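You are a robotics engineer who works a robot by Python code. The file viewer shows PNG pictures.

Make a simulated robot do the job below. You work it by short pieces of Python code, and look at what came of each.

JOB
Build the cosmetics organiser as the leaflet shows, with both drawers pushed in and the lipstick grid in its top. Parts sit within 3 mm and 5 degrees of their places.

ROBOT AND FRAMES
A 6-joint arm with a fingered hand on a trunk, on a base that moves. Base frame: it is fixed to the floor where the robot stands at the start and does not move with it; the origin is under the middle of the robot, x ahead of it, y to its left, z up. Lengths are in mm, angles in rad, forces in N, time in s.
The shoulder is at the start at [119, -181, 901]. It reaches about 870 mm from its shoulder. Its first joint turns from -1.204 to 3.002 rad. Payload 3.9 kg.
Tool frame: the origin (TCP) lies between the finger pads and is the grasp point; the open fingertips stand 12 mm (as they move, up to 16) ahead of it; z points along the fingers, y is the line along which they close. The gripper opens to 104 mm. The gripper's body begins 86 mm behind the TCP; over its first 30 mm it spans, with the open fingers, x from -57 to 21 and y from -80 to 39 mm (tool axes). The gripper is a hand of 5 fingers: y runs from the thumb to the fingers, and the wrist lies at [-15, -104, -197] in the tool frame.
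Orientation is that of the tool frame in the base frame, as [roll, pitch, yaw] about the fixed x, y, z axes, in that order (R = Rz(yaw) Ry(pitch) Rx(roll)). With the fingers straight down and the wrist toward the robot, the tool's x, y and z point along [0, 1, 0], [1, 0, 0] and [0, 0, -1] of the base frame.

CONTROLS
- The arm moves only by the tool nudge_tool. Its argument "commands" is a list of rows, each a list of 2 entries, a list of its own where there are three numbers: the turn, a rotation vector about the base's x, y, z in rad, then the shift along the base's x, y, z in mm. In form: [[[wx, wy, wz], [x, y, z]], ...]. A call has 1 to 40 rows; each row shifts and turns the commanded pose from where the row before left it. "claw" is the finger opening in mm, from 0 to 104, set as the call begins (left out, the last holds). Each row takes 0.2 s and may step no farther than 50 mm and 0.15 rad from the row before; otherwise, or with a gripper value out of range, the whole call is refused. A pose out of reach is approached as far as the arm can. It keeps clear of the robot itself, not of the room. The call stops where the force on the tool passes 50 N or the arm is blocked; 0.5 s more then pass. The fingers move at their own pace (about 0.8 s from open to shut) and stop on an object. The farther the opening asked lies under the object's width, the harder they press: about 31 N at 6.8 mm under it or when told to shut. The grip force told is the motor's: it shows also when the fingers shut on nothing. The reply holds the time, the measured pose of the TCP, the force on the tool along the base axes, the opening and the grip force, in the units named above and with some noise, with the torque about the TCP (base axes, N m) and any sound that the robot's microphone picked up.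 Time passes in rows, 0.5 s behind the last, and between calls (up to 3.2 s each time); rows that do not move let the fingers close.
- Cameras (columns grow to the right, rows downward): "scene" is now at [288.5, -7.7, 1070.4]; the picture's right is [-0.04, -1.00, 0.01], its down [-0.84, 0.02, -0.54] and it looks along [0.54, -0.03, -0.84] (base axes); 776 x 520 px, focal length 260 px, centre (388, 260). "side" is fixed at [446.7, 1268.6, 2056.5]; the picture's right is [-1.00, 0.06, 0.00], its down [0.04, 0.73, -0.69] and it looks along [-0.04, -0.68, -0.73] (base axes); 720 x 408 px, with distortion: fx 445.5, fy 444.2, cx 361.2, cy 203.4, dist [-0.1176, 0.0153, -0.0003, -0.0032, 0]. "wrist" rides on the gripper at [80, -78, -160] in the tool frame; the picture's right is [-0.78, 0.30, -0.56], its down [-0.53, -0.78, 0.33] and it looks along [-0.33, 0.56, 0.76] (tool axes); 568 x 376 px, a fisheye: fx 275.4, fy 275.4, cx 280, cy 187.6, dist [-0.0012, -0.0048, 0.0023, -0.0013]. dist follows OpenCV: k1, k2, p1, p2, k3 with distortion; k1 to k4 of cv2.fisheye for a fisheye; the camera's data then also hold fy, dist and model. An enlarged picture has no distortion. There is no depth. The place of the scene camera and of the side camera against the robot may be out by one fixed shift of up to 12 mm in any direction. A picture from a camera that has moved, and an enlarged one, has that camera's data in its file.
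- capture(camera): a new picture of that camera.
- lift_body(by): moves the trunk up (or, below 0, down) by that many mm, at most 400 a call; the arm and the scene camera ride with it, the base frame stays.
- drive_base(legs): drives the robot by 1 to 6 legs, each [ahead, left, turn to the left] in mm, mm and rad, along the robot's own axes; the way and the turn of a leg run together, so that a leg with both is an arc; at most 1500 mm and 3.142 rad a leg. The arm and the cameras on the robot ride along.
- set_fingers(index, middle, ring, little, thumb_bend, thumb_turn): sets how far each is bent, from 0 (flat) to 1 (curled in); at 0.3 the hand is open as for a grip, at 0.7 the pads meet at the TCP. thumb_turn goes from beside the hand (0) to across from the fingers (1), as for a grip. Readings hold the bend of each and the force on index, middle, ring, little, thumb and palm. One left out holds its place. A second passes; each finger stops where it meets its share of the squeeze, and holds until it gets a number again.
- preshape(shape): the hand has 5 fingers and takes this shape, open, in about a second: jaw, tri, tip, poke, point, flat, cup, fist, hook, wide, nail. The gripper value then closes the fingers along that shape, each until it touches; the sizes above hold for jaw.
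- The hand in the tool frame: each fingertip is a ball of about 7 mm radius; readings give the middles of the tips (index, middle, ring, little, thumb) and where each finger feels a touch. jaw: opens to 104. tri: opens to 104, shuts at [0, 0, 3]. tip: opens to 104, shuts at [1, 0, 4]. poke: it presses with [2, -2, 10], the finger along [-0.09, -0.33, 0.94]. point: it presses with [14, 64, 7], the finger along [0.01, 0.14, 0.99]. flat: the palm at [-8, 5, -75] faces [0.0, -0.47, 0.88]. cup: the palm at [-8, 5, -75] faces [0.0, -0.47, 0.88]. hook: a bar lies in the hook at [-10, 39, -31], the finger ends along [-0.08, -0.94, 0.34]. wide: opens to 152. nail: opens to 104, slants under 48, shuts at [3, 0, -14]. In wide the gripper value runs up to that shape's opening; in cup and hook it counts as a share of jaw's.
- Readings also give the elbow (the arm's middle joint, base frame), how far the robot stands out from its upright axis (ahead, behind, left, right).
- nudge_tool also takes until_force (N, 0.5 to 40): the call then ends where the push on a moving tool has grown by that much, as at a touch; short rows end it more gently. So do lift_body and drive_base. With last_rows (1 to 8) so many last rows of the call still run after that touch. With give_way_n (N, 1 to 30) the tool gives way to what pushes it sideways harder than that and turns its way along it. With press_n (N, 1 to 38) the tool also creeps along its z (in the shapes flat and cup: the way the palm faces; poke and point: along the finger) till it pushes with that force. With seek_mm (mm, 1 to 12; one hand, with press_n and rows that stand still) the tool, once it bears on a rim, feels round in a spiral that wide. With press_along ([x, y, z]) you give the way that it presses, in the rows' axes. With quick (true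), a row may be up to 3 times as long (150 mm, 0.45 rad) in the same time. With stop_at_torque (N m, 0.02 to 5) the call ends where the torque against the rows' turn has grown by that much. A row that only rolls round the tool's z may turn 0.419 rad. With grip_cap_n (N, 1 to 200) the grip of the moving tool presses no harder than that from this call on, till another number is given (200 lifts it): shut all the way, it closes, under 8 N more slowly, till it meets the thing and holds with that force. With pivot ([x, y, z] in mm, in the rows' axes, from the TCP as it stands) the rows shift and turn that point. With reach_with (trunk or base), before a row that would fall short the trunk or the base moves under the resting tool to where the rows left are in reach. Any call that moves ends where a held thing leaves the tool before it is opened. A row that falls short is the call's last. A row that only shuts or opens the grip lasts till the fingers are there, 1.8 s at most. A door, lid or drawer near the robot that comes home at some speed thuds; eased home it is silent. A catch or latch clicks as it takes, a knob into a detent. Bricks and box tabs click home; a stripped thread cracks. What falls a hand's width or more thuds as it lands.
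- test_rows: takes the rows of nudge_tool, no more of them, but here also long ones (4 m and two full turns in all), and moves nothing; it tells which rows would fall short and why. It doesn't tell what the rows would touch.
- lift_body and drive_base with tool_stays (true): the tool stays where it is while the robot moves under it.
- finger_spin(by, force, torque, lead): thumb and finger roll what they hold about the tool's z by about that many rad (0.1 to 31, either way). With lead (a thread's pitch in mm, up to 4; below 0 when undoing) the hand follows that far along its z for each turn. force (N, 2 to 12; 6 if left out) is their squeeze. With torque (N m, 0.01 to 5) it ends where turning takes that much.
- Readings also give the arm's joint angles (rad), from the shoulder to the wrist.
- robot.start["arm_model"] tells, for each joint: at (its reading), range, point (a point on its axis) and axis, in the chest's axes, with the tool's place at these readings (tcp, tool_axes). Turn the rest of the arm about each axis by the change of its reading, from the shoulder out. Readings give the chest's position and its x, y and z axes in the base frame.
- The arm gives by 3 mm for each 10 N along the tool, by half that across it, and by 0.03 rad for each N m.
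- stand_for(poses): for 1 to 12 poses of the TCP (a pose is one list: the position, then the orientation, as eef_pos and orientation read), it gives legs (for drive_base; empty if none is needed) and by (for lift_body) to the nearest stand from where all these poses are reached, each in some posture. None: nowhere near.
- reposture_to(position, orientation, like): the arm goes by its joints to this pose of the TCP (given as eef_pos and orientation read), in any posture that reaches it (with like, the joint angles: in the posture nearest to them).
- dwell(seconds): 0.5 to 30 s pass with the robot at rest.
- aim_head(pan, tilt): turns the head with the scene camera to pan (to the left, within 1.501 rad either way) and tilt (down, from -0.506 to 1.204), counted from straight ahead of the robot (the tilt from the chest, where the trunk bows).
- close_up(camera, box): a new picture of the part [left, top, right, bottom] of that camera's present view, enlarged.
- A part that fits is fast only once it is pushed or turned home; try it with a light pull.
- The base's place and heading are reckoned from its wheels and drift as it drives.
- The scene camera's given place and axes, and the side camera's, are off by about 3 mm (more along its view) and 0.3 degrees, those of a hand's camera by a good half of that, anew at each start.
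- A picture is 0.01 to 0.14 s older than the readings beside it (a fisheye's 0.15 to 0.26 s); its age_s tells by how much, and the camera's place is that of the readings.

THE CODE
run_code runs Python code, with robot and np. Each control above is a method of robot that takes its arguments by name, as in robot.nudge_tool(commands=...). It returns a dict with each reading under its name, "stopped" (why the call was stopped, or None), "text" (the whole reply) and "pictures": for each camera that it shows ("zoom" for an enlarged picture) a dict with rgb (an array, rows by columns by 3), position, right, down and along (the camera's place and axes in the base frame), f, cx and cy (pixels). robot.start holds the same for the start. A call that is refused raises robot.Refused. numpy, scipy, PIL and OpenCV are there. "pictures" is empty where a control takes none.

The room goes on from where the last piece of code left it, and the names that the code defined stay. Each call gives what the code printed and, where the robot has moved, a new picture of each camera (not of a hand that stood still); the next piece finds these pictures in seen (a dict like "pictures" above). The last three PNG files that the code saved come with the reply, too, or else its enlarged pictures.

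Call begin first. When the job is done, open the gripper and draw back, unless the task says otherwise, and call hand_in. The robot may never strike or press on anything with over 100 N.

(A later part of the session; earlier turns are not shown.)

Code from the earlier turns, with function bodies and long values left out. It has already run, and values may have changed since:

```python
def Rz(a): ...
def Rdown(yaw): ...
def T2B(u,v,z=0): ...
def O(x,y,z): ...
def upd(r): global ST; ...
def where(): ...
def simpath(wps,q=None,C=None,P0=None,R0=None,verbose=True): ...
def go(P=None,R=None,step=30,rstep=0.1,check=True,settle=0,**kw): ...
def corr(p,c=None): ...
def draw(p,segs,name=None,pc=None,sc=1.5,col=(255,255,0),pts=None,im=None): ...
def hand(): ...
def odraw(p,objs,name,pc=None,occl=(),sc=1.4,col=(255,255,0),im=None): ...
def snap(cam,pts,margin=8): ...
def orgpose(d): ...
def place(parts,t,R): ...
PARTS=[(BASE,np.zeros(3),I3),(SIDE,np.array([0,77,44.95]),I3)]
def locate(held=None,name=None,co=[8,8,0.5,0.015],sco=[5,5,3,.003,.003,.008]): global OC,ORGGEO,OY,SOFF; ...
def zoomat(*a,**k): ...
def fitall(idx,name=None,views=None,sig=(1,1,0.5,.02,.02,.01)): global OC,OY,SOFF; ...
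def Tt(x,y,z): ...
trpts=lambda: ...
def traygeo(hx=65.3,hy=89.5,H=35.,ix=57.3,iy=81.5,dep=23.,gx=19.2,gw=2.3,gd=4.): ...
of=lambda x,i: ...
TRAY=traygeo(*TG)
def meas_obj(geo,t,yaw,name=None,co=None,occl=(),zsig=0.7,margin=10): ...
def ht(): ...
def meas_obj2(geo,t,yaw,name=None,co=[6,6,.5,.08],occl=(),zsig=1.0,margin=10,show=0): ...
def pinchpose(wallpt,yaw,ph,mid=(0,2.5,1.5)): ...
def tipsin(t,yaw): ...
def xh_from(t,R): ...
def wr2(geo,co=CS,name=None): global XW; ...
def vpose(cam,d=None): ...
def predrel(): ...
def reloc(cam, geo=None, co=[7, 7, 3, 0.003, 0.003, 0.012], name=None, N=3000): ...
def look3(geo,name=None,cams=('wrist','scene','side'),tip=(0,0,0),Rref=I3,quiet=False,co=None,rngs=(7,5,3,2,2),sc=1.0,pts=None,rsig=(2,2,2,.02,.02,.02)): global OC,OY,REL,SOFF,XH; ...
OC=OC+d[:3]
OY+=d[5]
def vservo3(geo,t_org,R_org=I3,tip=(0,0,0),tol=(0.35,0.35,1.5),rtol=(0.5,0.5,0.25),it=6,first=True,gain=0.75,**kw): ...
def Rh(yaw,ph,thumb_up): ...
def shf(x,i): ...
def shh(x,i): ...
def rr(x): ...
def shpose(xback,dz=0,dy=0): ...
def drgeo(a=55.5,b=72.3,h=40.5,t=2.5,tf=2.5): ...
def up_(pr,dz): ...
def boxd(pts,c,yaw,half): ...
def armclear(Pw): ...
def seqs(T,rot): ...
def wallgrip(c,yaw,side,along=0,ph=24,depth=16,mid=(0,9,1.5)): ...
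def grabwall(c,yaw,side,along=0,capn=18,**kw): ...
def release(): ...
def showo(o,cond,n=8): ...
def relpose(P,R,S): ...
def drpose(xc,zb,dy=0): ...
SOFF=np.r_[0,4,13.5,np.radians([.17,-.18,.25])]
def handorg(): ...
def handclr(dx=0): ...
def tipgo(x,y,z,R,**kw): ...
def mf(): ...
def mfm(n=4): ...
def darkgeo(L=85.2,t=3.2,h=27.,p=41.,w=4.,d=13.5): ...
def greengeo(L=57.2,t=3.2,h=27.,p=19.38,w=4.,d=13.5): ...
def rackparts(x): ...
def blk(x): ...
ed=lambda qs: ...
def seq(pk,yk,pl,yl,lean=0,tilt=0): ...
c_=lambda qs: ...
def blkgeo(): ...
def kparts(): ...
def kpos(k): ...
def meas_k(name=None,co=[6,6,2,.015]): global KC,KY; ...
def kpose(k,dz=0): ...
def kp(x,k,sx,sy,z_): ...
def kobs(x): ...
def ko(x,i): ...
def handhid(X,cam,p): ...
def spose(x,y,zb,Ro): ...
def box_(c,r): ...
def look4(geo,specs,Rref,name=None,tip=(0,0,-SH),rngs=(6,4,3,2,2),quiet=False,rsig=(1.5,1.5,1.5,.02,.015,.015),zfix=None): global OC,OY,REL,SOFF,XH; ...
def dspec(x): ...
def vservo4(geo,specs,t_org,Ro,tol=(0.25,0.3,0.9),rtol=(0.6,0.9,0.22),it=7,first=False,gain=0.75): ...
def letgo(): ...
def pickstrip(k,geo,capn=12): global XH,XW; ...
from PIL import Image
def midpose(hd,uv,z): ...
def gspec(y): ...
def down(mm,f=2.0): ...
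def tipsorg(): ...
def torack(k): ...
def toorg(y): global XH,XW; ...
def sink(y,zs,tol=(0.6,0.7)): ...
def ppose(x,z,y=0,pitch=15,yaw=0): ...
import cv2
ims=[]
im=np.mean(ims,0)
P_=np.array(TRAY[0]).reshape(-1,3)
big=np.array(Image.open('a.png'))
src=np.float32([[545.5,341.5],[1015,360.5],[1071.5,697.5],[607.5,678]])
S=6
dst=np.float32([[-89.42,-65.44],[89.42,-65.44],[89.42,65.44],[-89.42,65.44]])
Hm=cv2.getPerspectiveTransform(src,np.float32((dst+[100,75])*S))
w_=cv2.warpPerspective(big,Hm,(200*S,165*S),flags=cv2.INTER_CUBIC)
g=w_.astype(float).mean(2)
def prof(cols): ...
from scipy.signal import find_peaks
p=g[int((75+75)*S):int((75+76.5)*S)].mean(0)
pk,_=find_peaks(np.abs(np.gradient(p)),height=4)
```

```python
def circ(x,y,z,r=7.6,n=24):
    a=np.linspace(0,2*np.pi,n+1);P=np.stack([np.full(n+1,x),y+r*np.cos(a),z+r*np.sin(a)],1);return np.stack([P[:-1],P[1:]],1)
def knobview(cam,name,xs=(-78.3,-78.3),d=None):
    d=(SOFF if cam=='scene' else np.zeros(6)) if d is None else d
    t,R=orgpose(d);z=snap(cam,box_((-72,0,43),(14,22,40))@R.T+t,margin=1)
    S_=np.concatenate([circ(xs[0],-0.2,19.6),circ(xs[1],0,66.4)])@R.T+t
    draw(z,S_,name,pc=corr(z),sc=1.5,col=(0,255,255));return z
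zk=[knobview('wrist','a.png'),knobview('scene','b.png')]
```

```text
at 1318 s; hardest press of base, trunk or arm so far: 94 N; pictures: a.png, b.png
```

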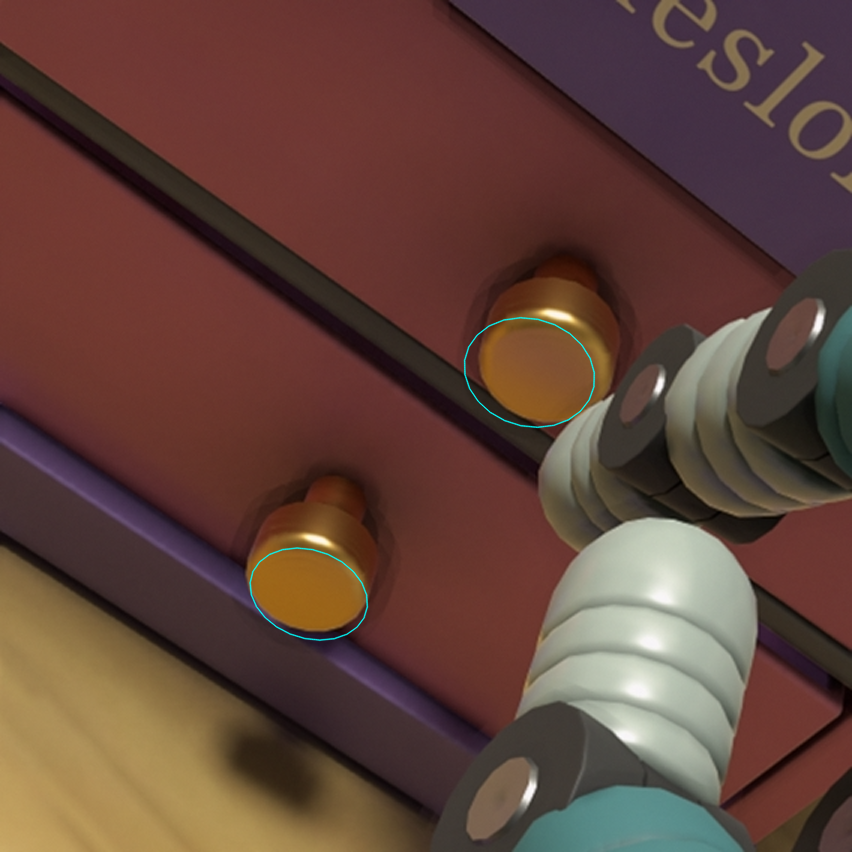

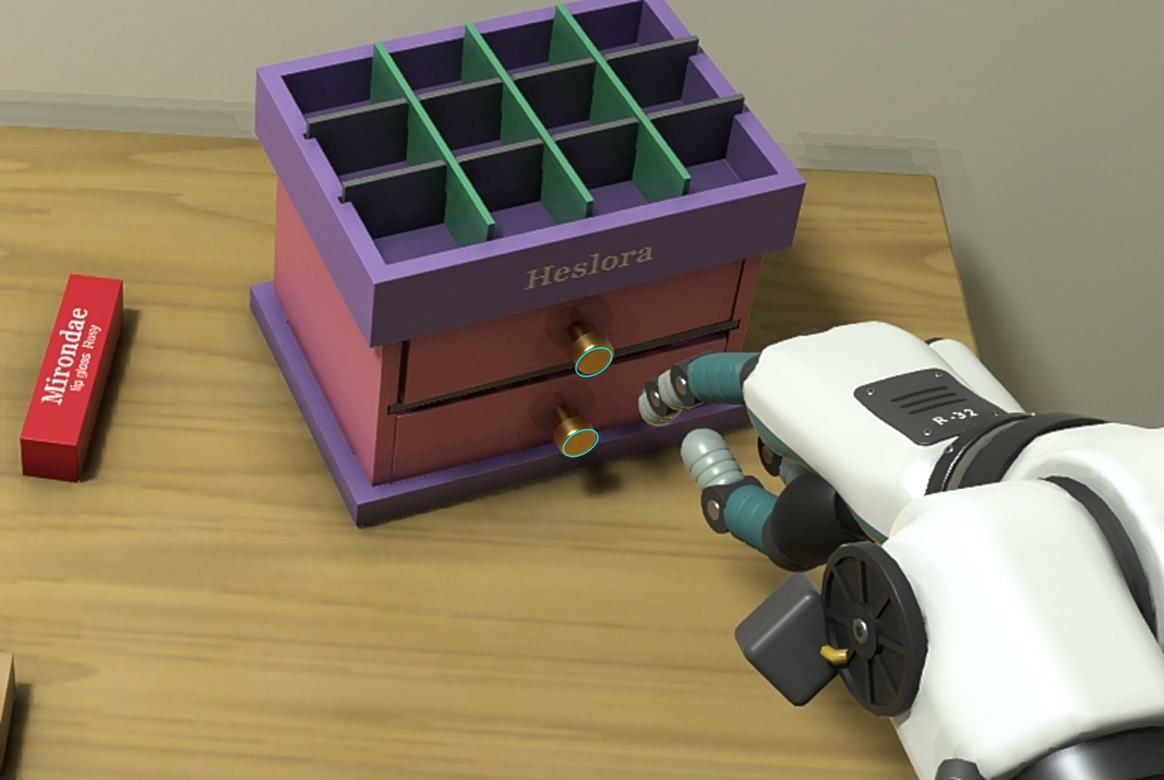

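```python
Rt=Rz(OY)@Rdown(0);Pt=O(-100,0,360)-Rt@np.array([80,-78,-160.])
wps=[ppose(-130,215),(Pt,Rt)]
ok,_=simpath(wps)
if ok:
    for w_ in wps: go(*w_,step=20,until_force=4)
    upd(robot.dwell(seconds=1))
    x=fitall([6,7],name='a',sig=(2,1,2,.02,.02,.01))
    z=snap('wrist',box_((-68,0,70),(22,30,55))@Rz(OY).T+OC,margin=1)
    def rect(x0,x1,y,z_,r=7.6):
        P=np.array([[x0,y-r,z_],[x0,y+r,z_],[x1,y+r,z_],[x1,y-r,z_],[x0,y-r,z_]]);return np.stack([P[:-1],P[1:]],1)
    S_=np.concatenate([rect(-78.3,-70.7,0,19.6),rect(-78.3,-70.7,0,66.4)])@Rz(OY).T+OC
    im=odraw(z,place(PARTS,OC,Rz(OY)),None,sc=1.6);draw(z,S_,'b.png',sc=1.6,col=(0,255,255),im=im)
```

```text
sim fails at [ 822.55 -607.21  995.79] e [0.11] [ 1.11  0.3   0.55  0.35 -1.07 -0.38]
at 1318 s; hardest press of base, trunk or arm so far: 94 N; pictures: none, as the robot has not moved
```

```python
def camabove(yaw):
    Rt=Rz(OY)@Rdown(np.radians(yaw));return O(-100,0,350)-Rt@np.array([80,-78,-160.]),Rt
for yaw in (-50,-70,-90):
    wps=[ppose(-130,200),camabove(yaw)];ok,_=simpath(wps)
    if ok: break
print(yaw,Rz(-OY)@(wps[1][0]-OC))
if ok:
    for w_ in wps: go(*w_,step=20,until_force=4)
    upd(robot.dwell(seconds=1))
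    x=fitall([6,7],name='a',sig=(2,1,2,.02,.02,.01))
    z=snap('wrist',box_((-68,0,70),(22,30,55))@Rz(OY).T+OC,margin=1)
    def rect(x0,x1,y,z_,r=7.6):
        P=np.array([[x0,y-r,z_],[x0,y+r,z_],[x1,y+r,z_],[x1,y-r,z_],[x0,y-r,z_]]);return np.stack([P[:-1],P[1:]],1)
    S_=np.concatenate([rect(-78.3,-70.7,0,19.6),rect(-78.3,-70.7,0,66.4)])@Rz(OY).T+OC
    im=odraw(z,place(PARTS,OC,Rz(OY)),None,sc=1.6);draw(z,S_,'b.png',sc=1.6,col=(0,255,255),im=im)
```

```text
sim ok mar 0.68 sg 0.28 clr 241 [ 0.83  0.28  0.93 -0.19 -1.25  0.66]
-50 [-111.15 -111.17  190.  ]
fit [(1457, 0.19, 0.92), (1045, 0.2, 0.93)] 
part 6 dev [-0.6   0.12  0.82] [ 0.19  0.49 -0.13]
part 7 dev [ 0.22  0.32 -0.35] [-0.01 -0.11 -0.11]
dorg [ 2.38 -0.19 -1.09] 0.06
at 1329 s; hardest press of base, trunk or arm so far: 94 N; pictures: scene, wrist, side, a.png, b.png
```

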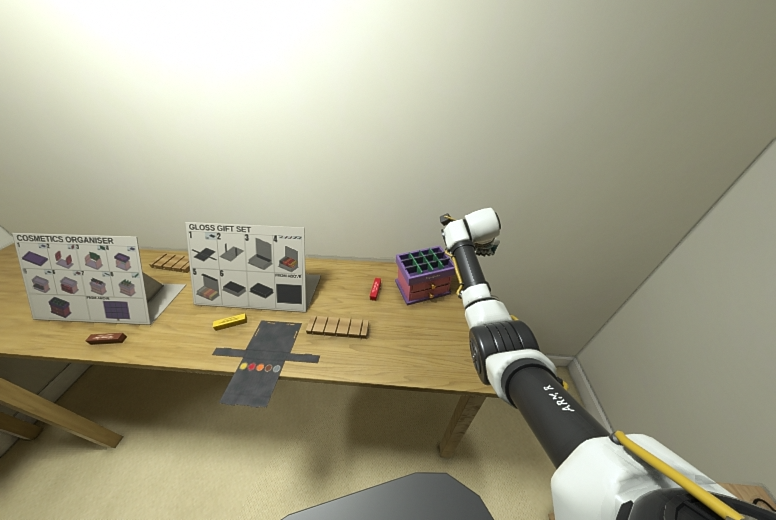

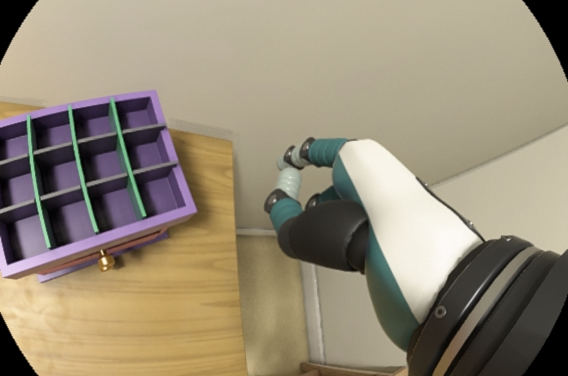

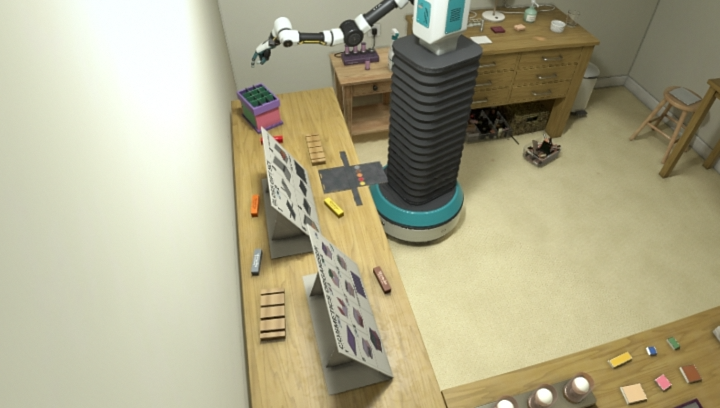

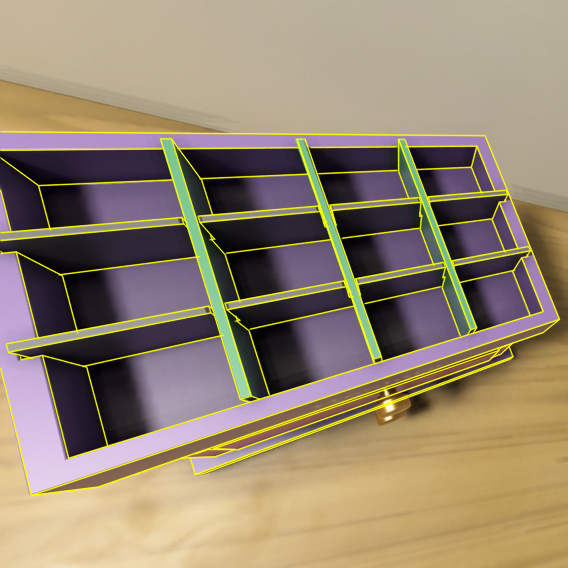

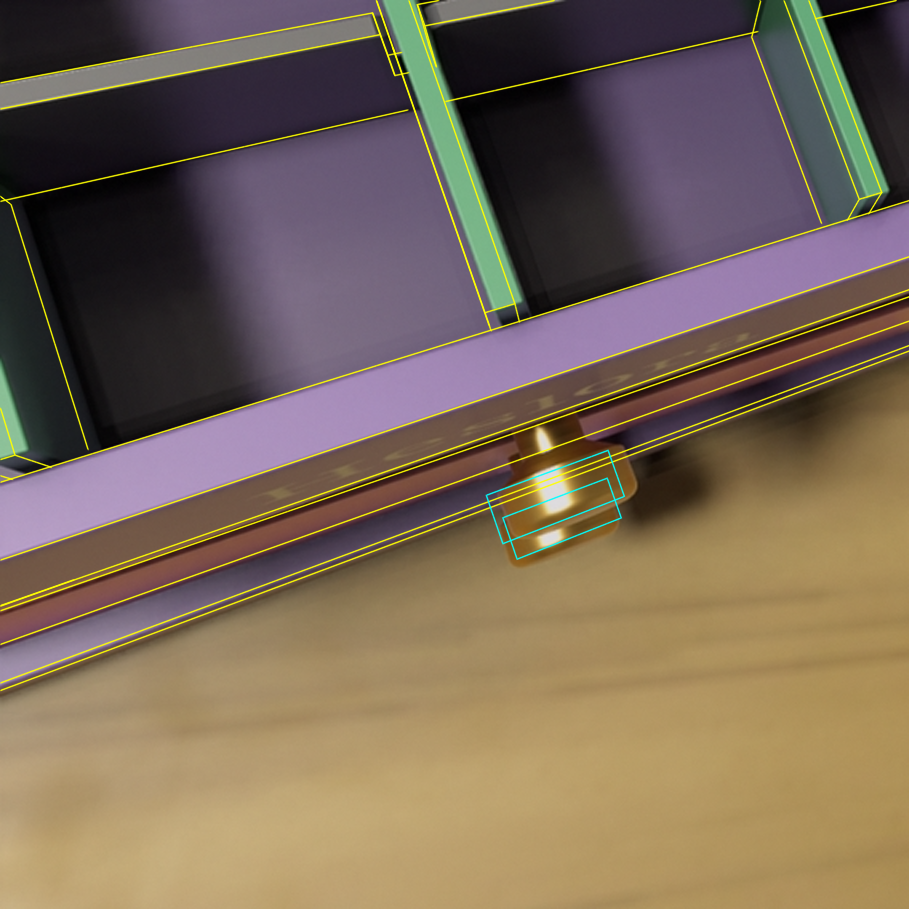

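```python
wps=[(T2B(470,-760,1040),Rz(OY)@Rdown(np.radians(-30)))]
ok,_=simpath(wps);assert ok
go(*wps[0],step=20,settle=1,until_force=5)
upd(robot.preshape(shape='jaw'));upd(robot.nudge_tool(commands=[[[0,0,0],[0,0,0]]]*5,claw=104));hand();where()
locate(co=[4,4,.5,.01])
x=fitall(list(range(1,13)),name='ab',sig=(1.5,1.5,1.5,.015,.015,.015))
a0=np.array(robot.start['pictures']['side']['rgb']);a1=robot.capture(camera='side')['pictures']['side']['rgb']
Image.fromarray(np.concatenate([a0,a1],0).astype(np.uint8)).resize((1080,1224),Image.BICUBIC).save('c.png')
```

```text
sim ok mar 0.28 sg 0.30 clr 257 [ 0.35  0.37  1.96  0.09 -1.72  0.48]
jaw gap 94.9 bend [0.3, 0.3, 0.3, 0.34, 0.35, 0.97] ff [0.0, 0.1, 0.1, 0.1, 0.0, 0.1] tips [[5.4, 59.4, 2.8], [-10.8, 58.9, 4.1], [-26.8, 59.9, 0.4], [-43.5, 53.6, -17.4], [0.2, -59.3, 1.7]]
robot uv [-102.89 -564.51] hd 27.8 lift 380.0 q [ 0.34  0.38  1.98  0.09 -1.73  0.48] tcp uv [ 468.01 -761.33 1040.3 ] elbow uv [ 126.33 -807.91 1042.4 ]
fit [(1157, 0.25, 0.82)] coarse 0.83 org [ 803.17 -527.8   794.99] 31.14 delta [ 0.94 -0.2   0.29]
fit [(1005, 0.21, 0.92)] coarse 0.83 SOFF [-4.7   4.36 14.32] [0.31 0.01 0.31]
fit [(1353, 0.13, 0.97), (991, 0.13, 0.98)] 
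part 1 dev [ 0.67 -0.38  0.38] [-0.18 -0.05 -0.11]
part 2 dev [ 0.31 -0.24  0.42] [ 0.02 -0.02  0.09]
part 3 dev [0. 0. 0.] [0. 0. 0.]
part 4 dev [ 0.89 -0.35 -0.35] [-0.01 -0.13  0.08]
part 5 dev [0.35 0.   0.22] [-0.1   0.08  0.07]
part 6 dev [-0.18 -0.27  0.6 ] [ 0.03  0.61 -0.22]
part 7 dev [0.23 0.4  0.15] [-0.08 -0.02  0.03]
part 8 dev [ 0.43 -0.45  0.2 ] [ 0.03 -0.2   0.19]
part 9 dev [ 0.18 -0.47  0.48] [-0.   -0.06  0.12]
part 10 dev [ 0.53 -0.    0.59] [0.04 0.03 0.38]
part 11 dev [ 0.41 -0.05  0.35] [-1.1   0.03  0.47]
part 12 dev [ 0.41 -0.51  0.33] [ 0.21 -0.01  0.36]
dorg [-1.63 -0.11  0.41] 0.01
at 1346 s; hardest press of base, trunk or arm so far: 94 N; pictures: scene, wrist, side, a.png, b.png, c.png
```

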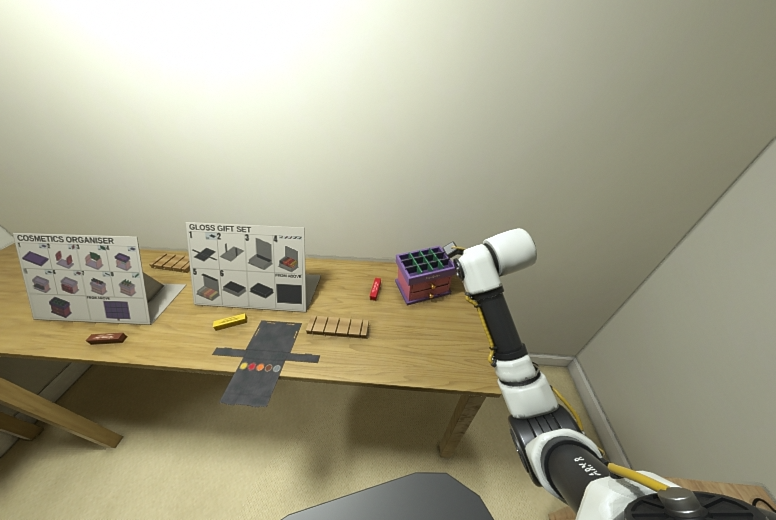

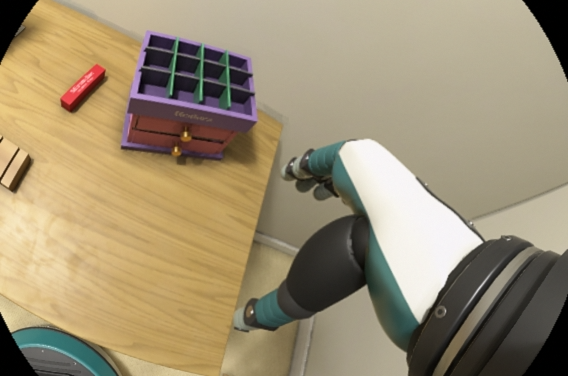

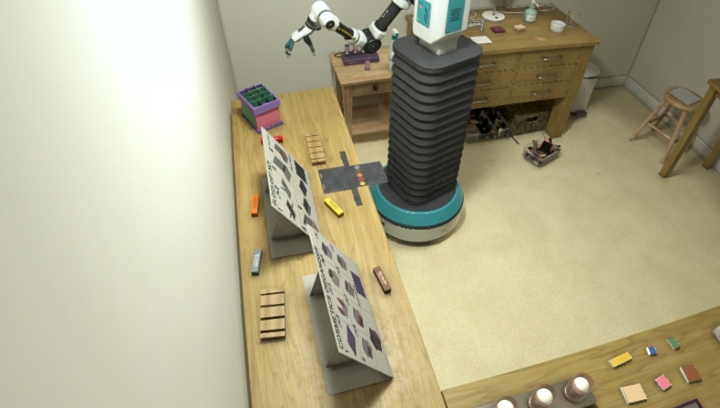

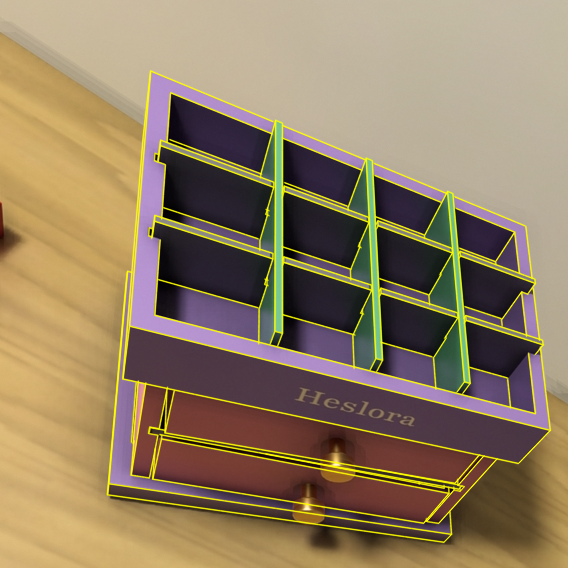

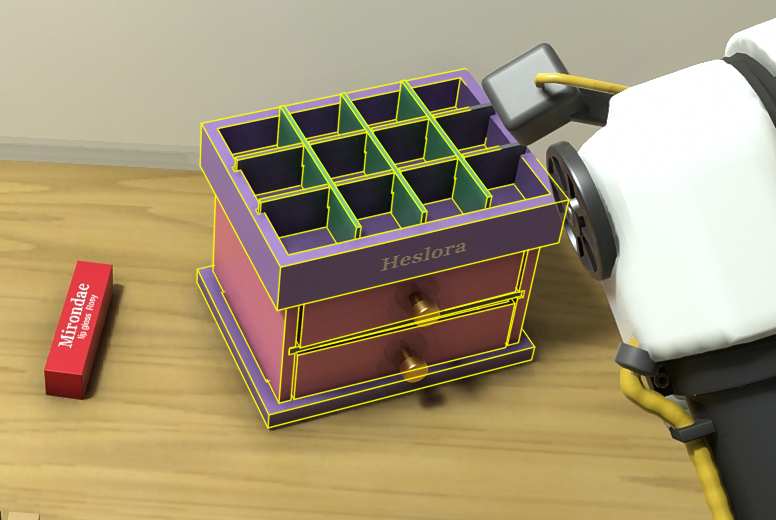

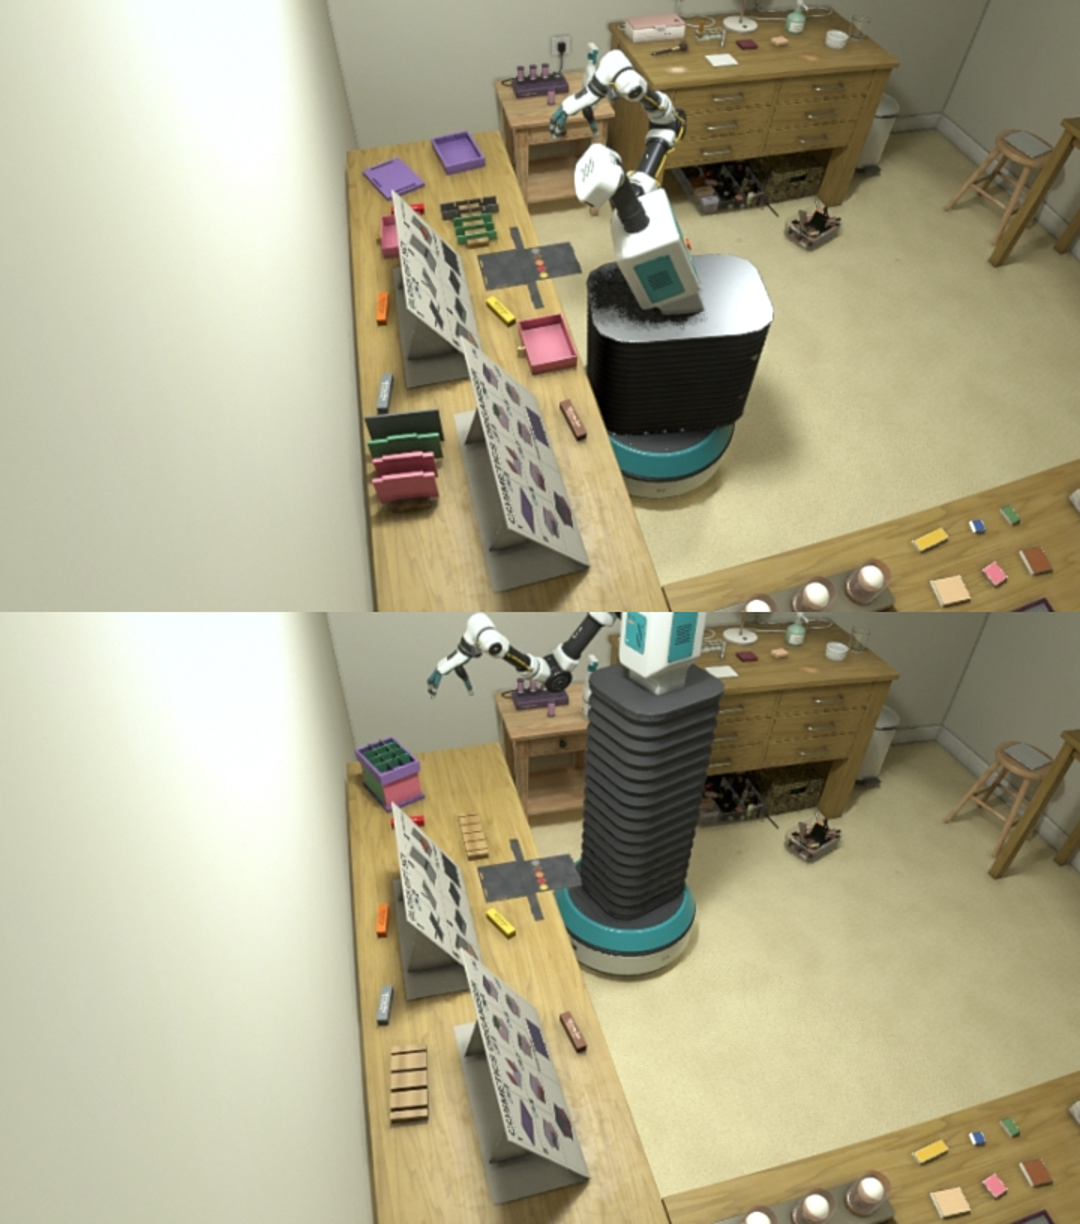

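Request:
hand_in()

```text
Handed in.
```

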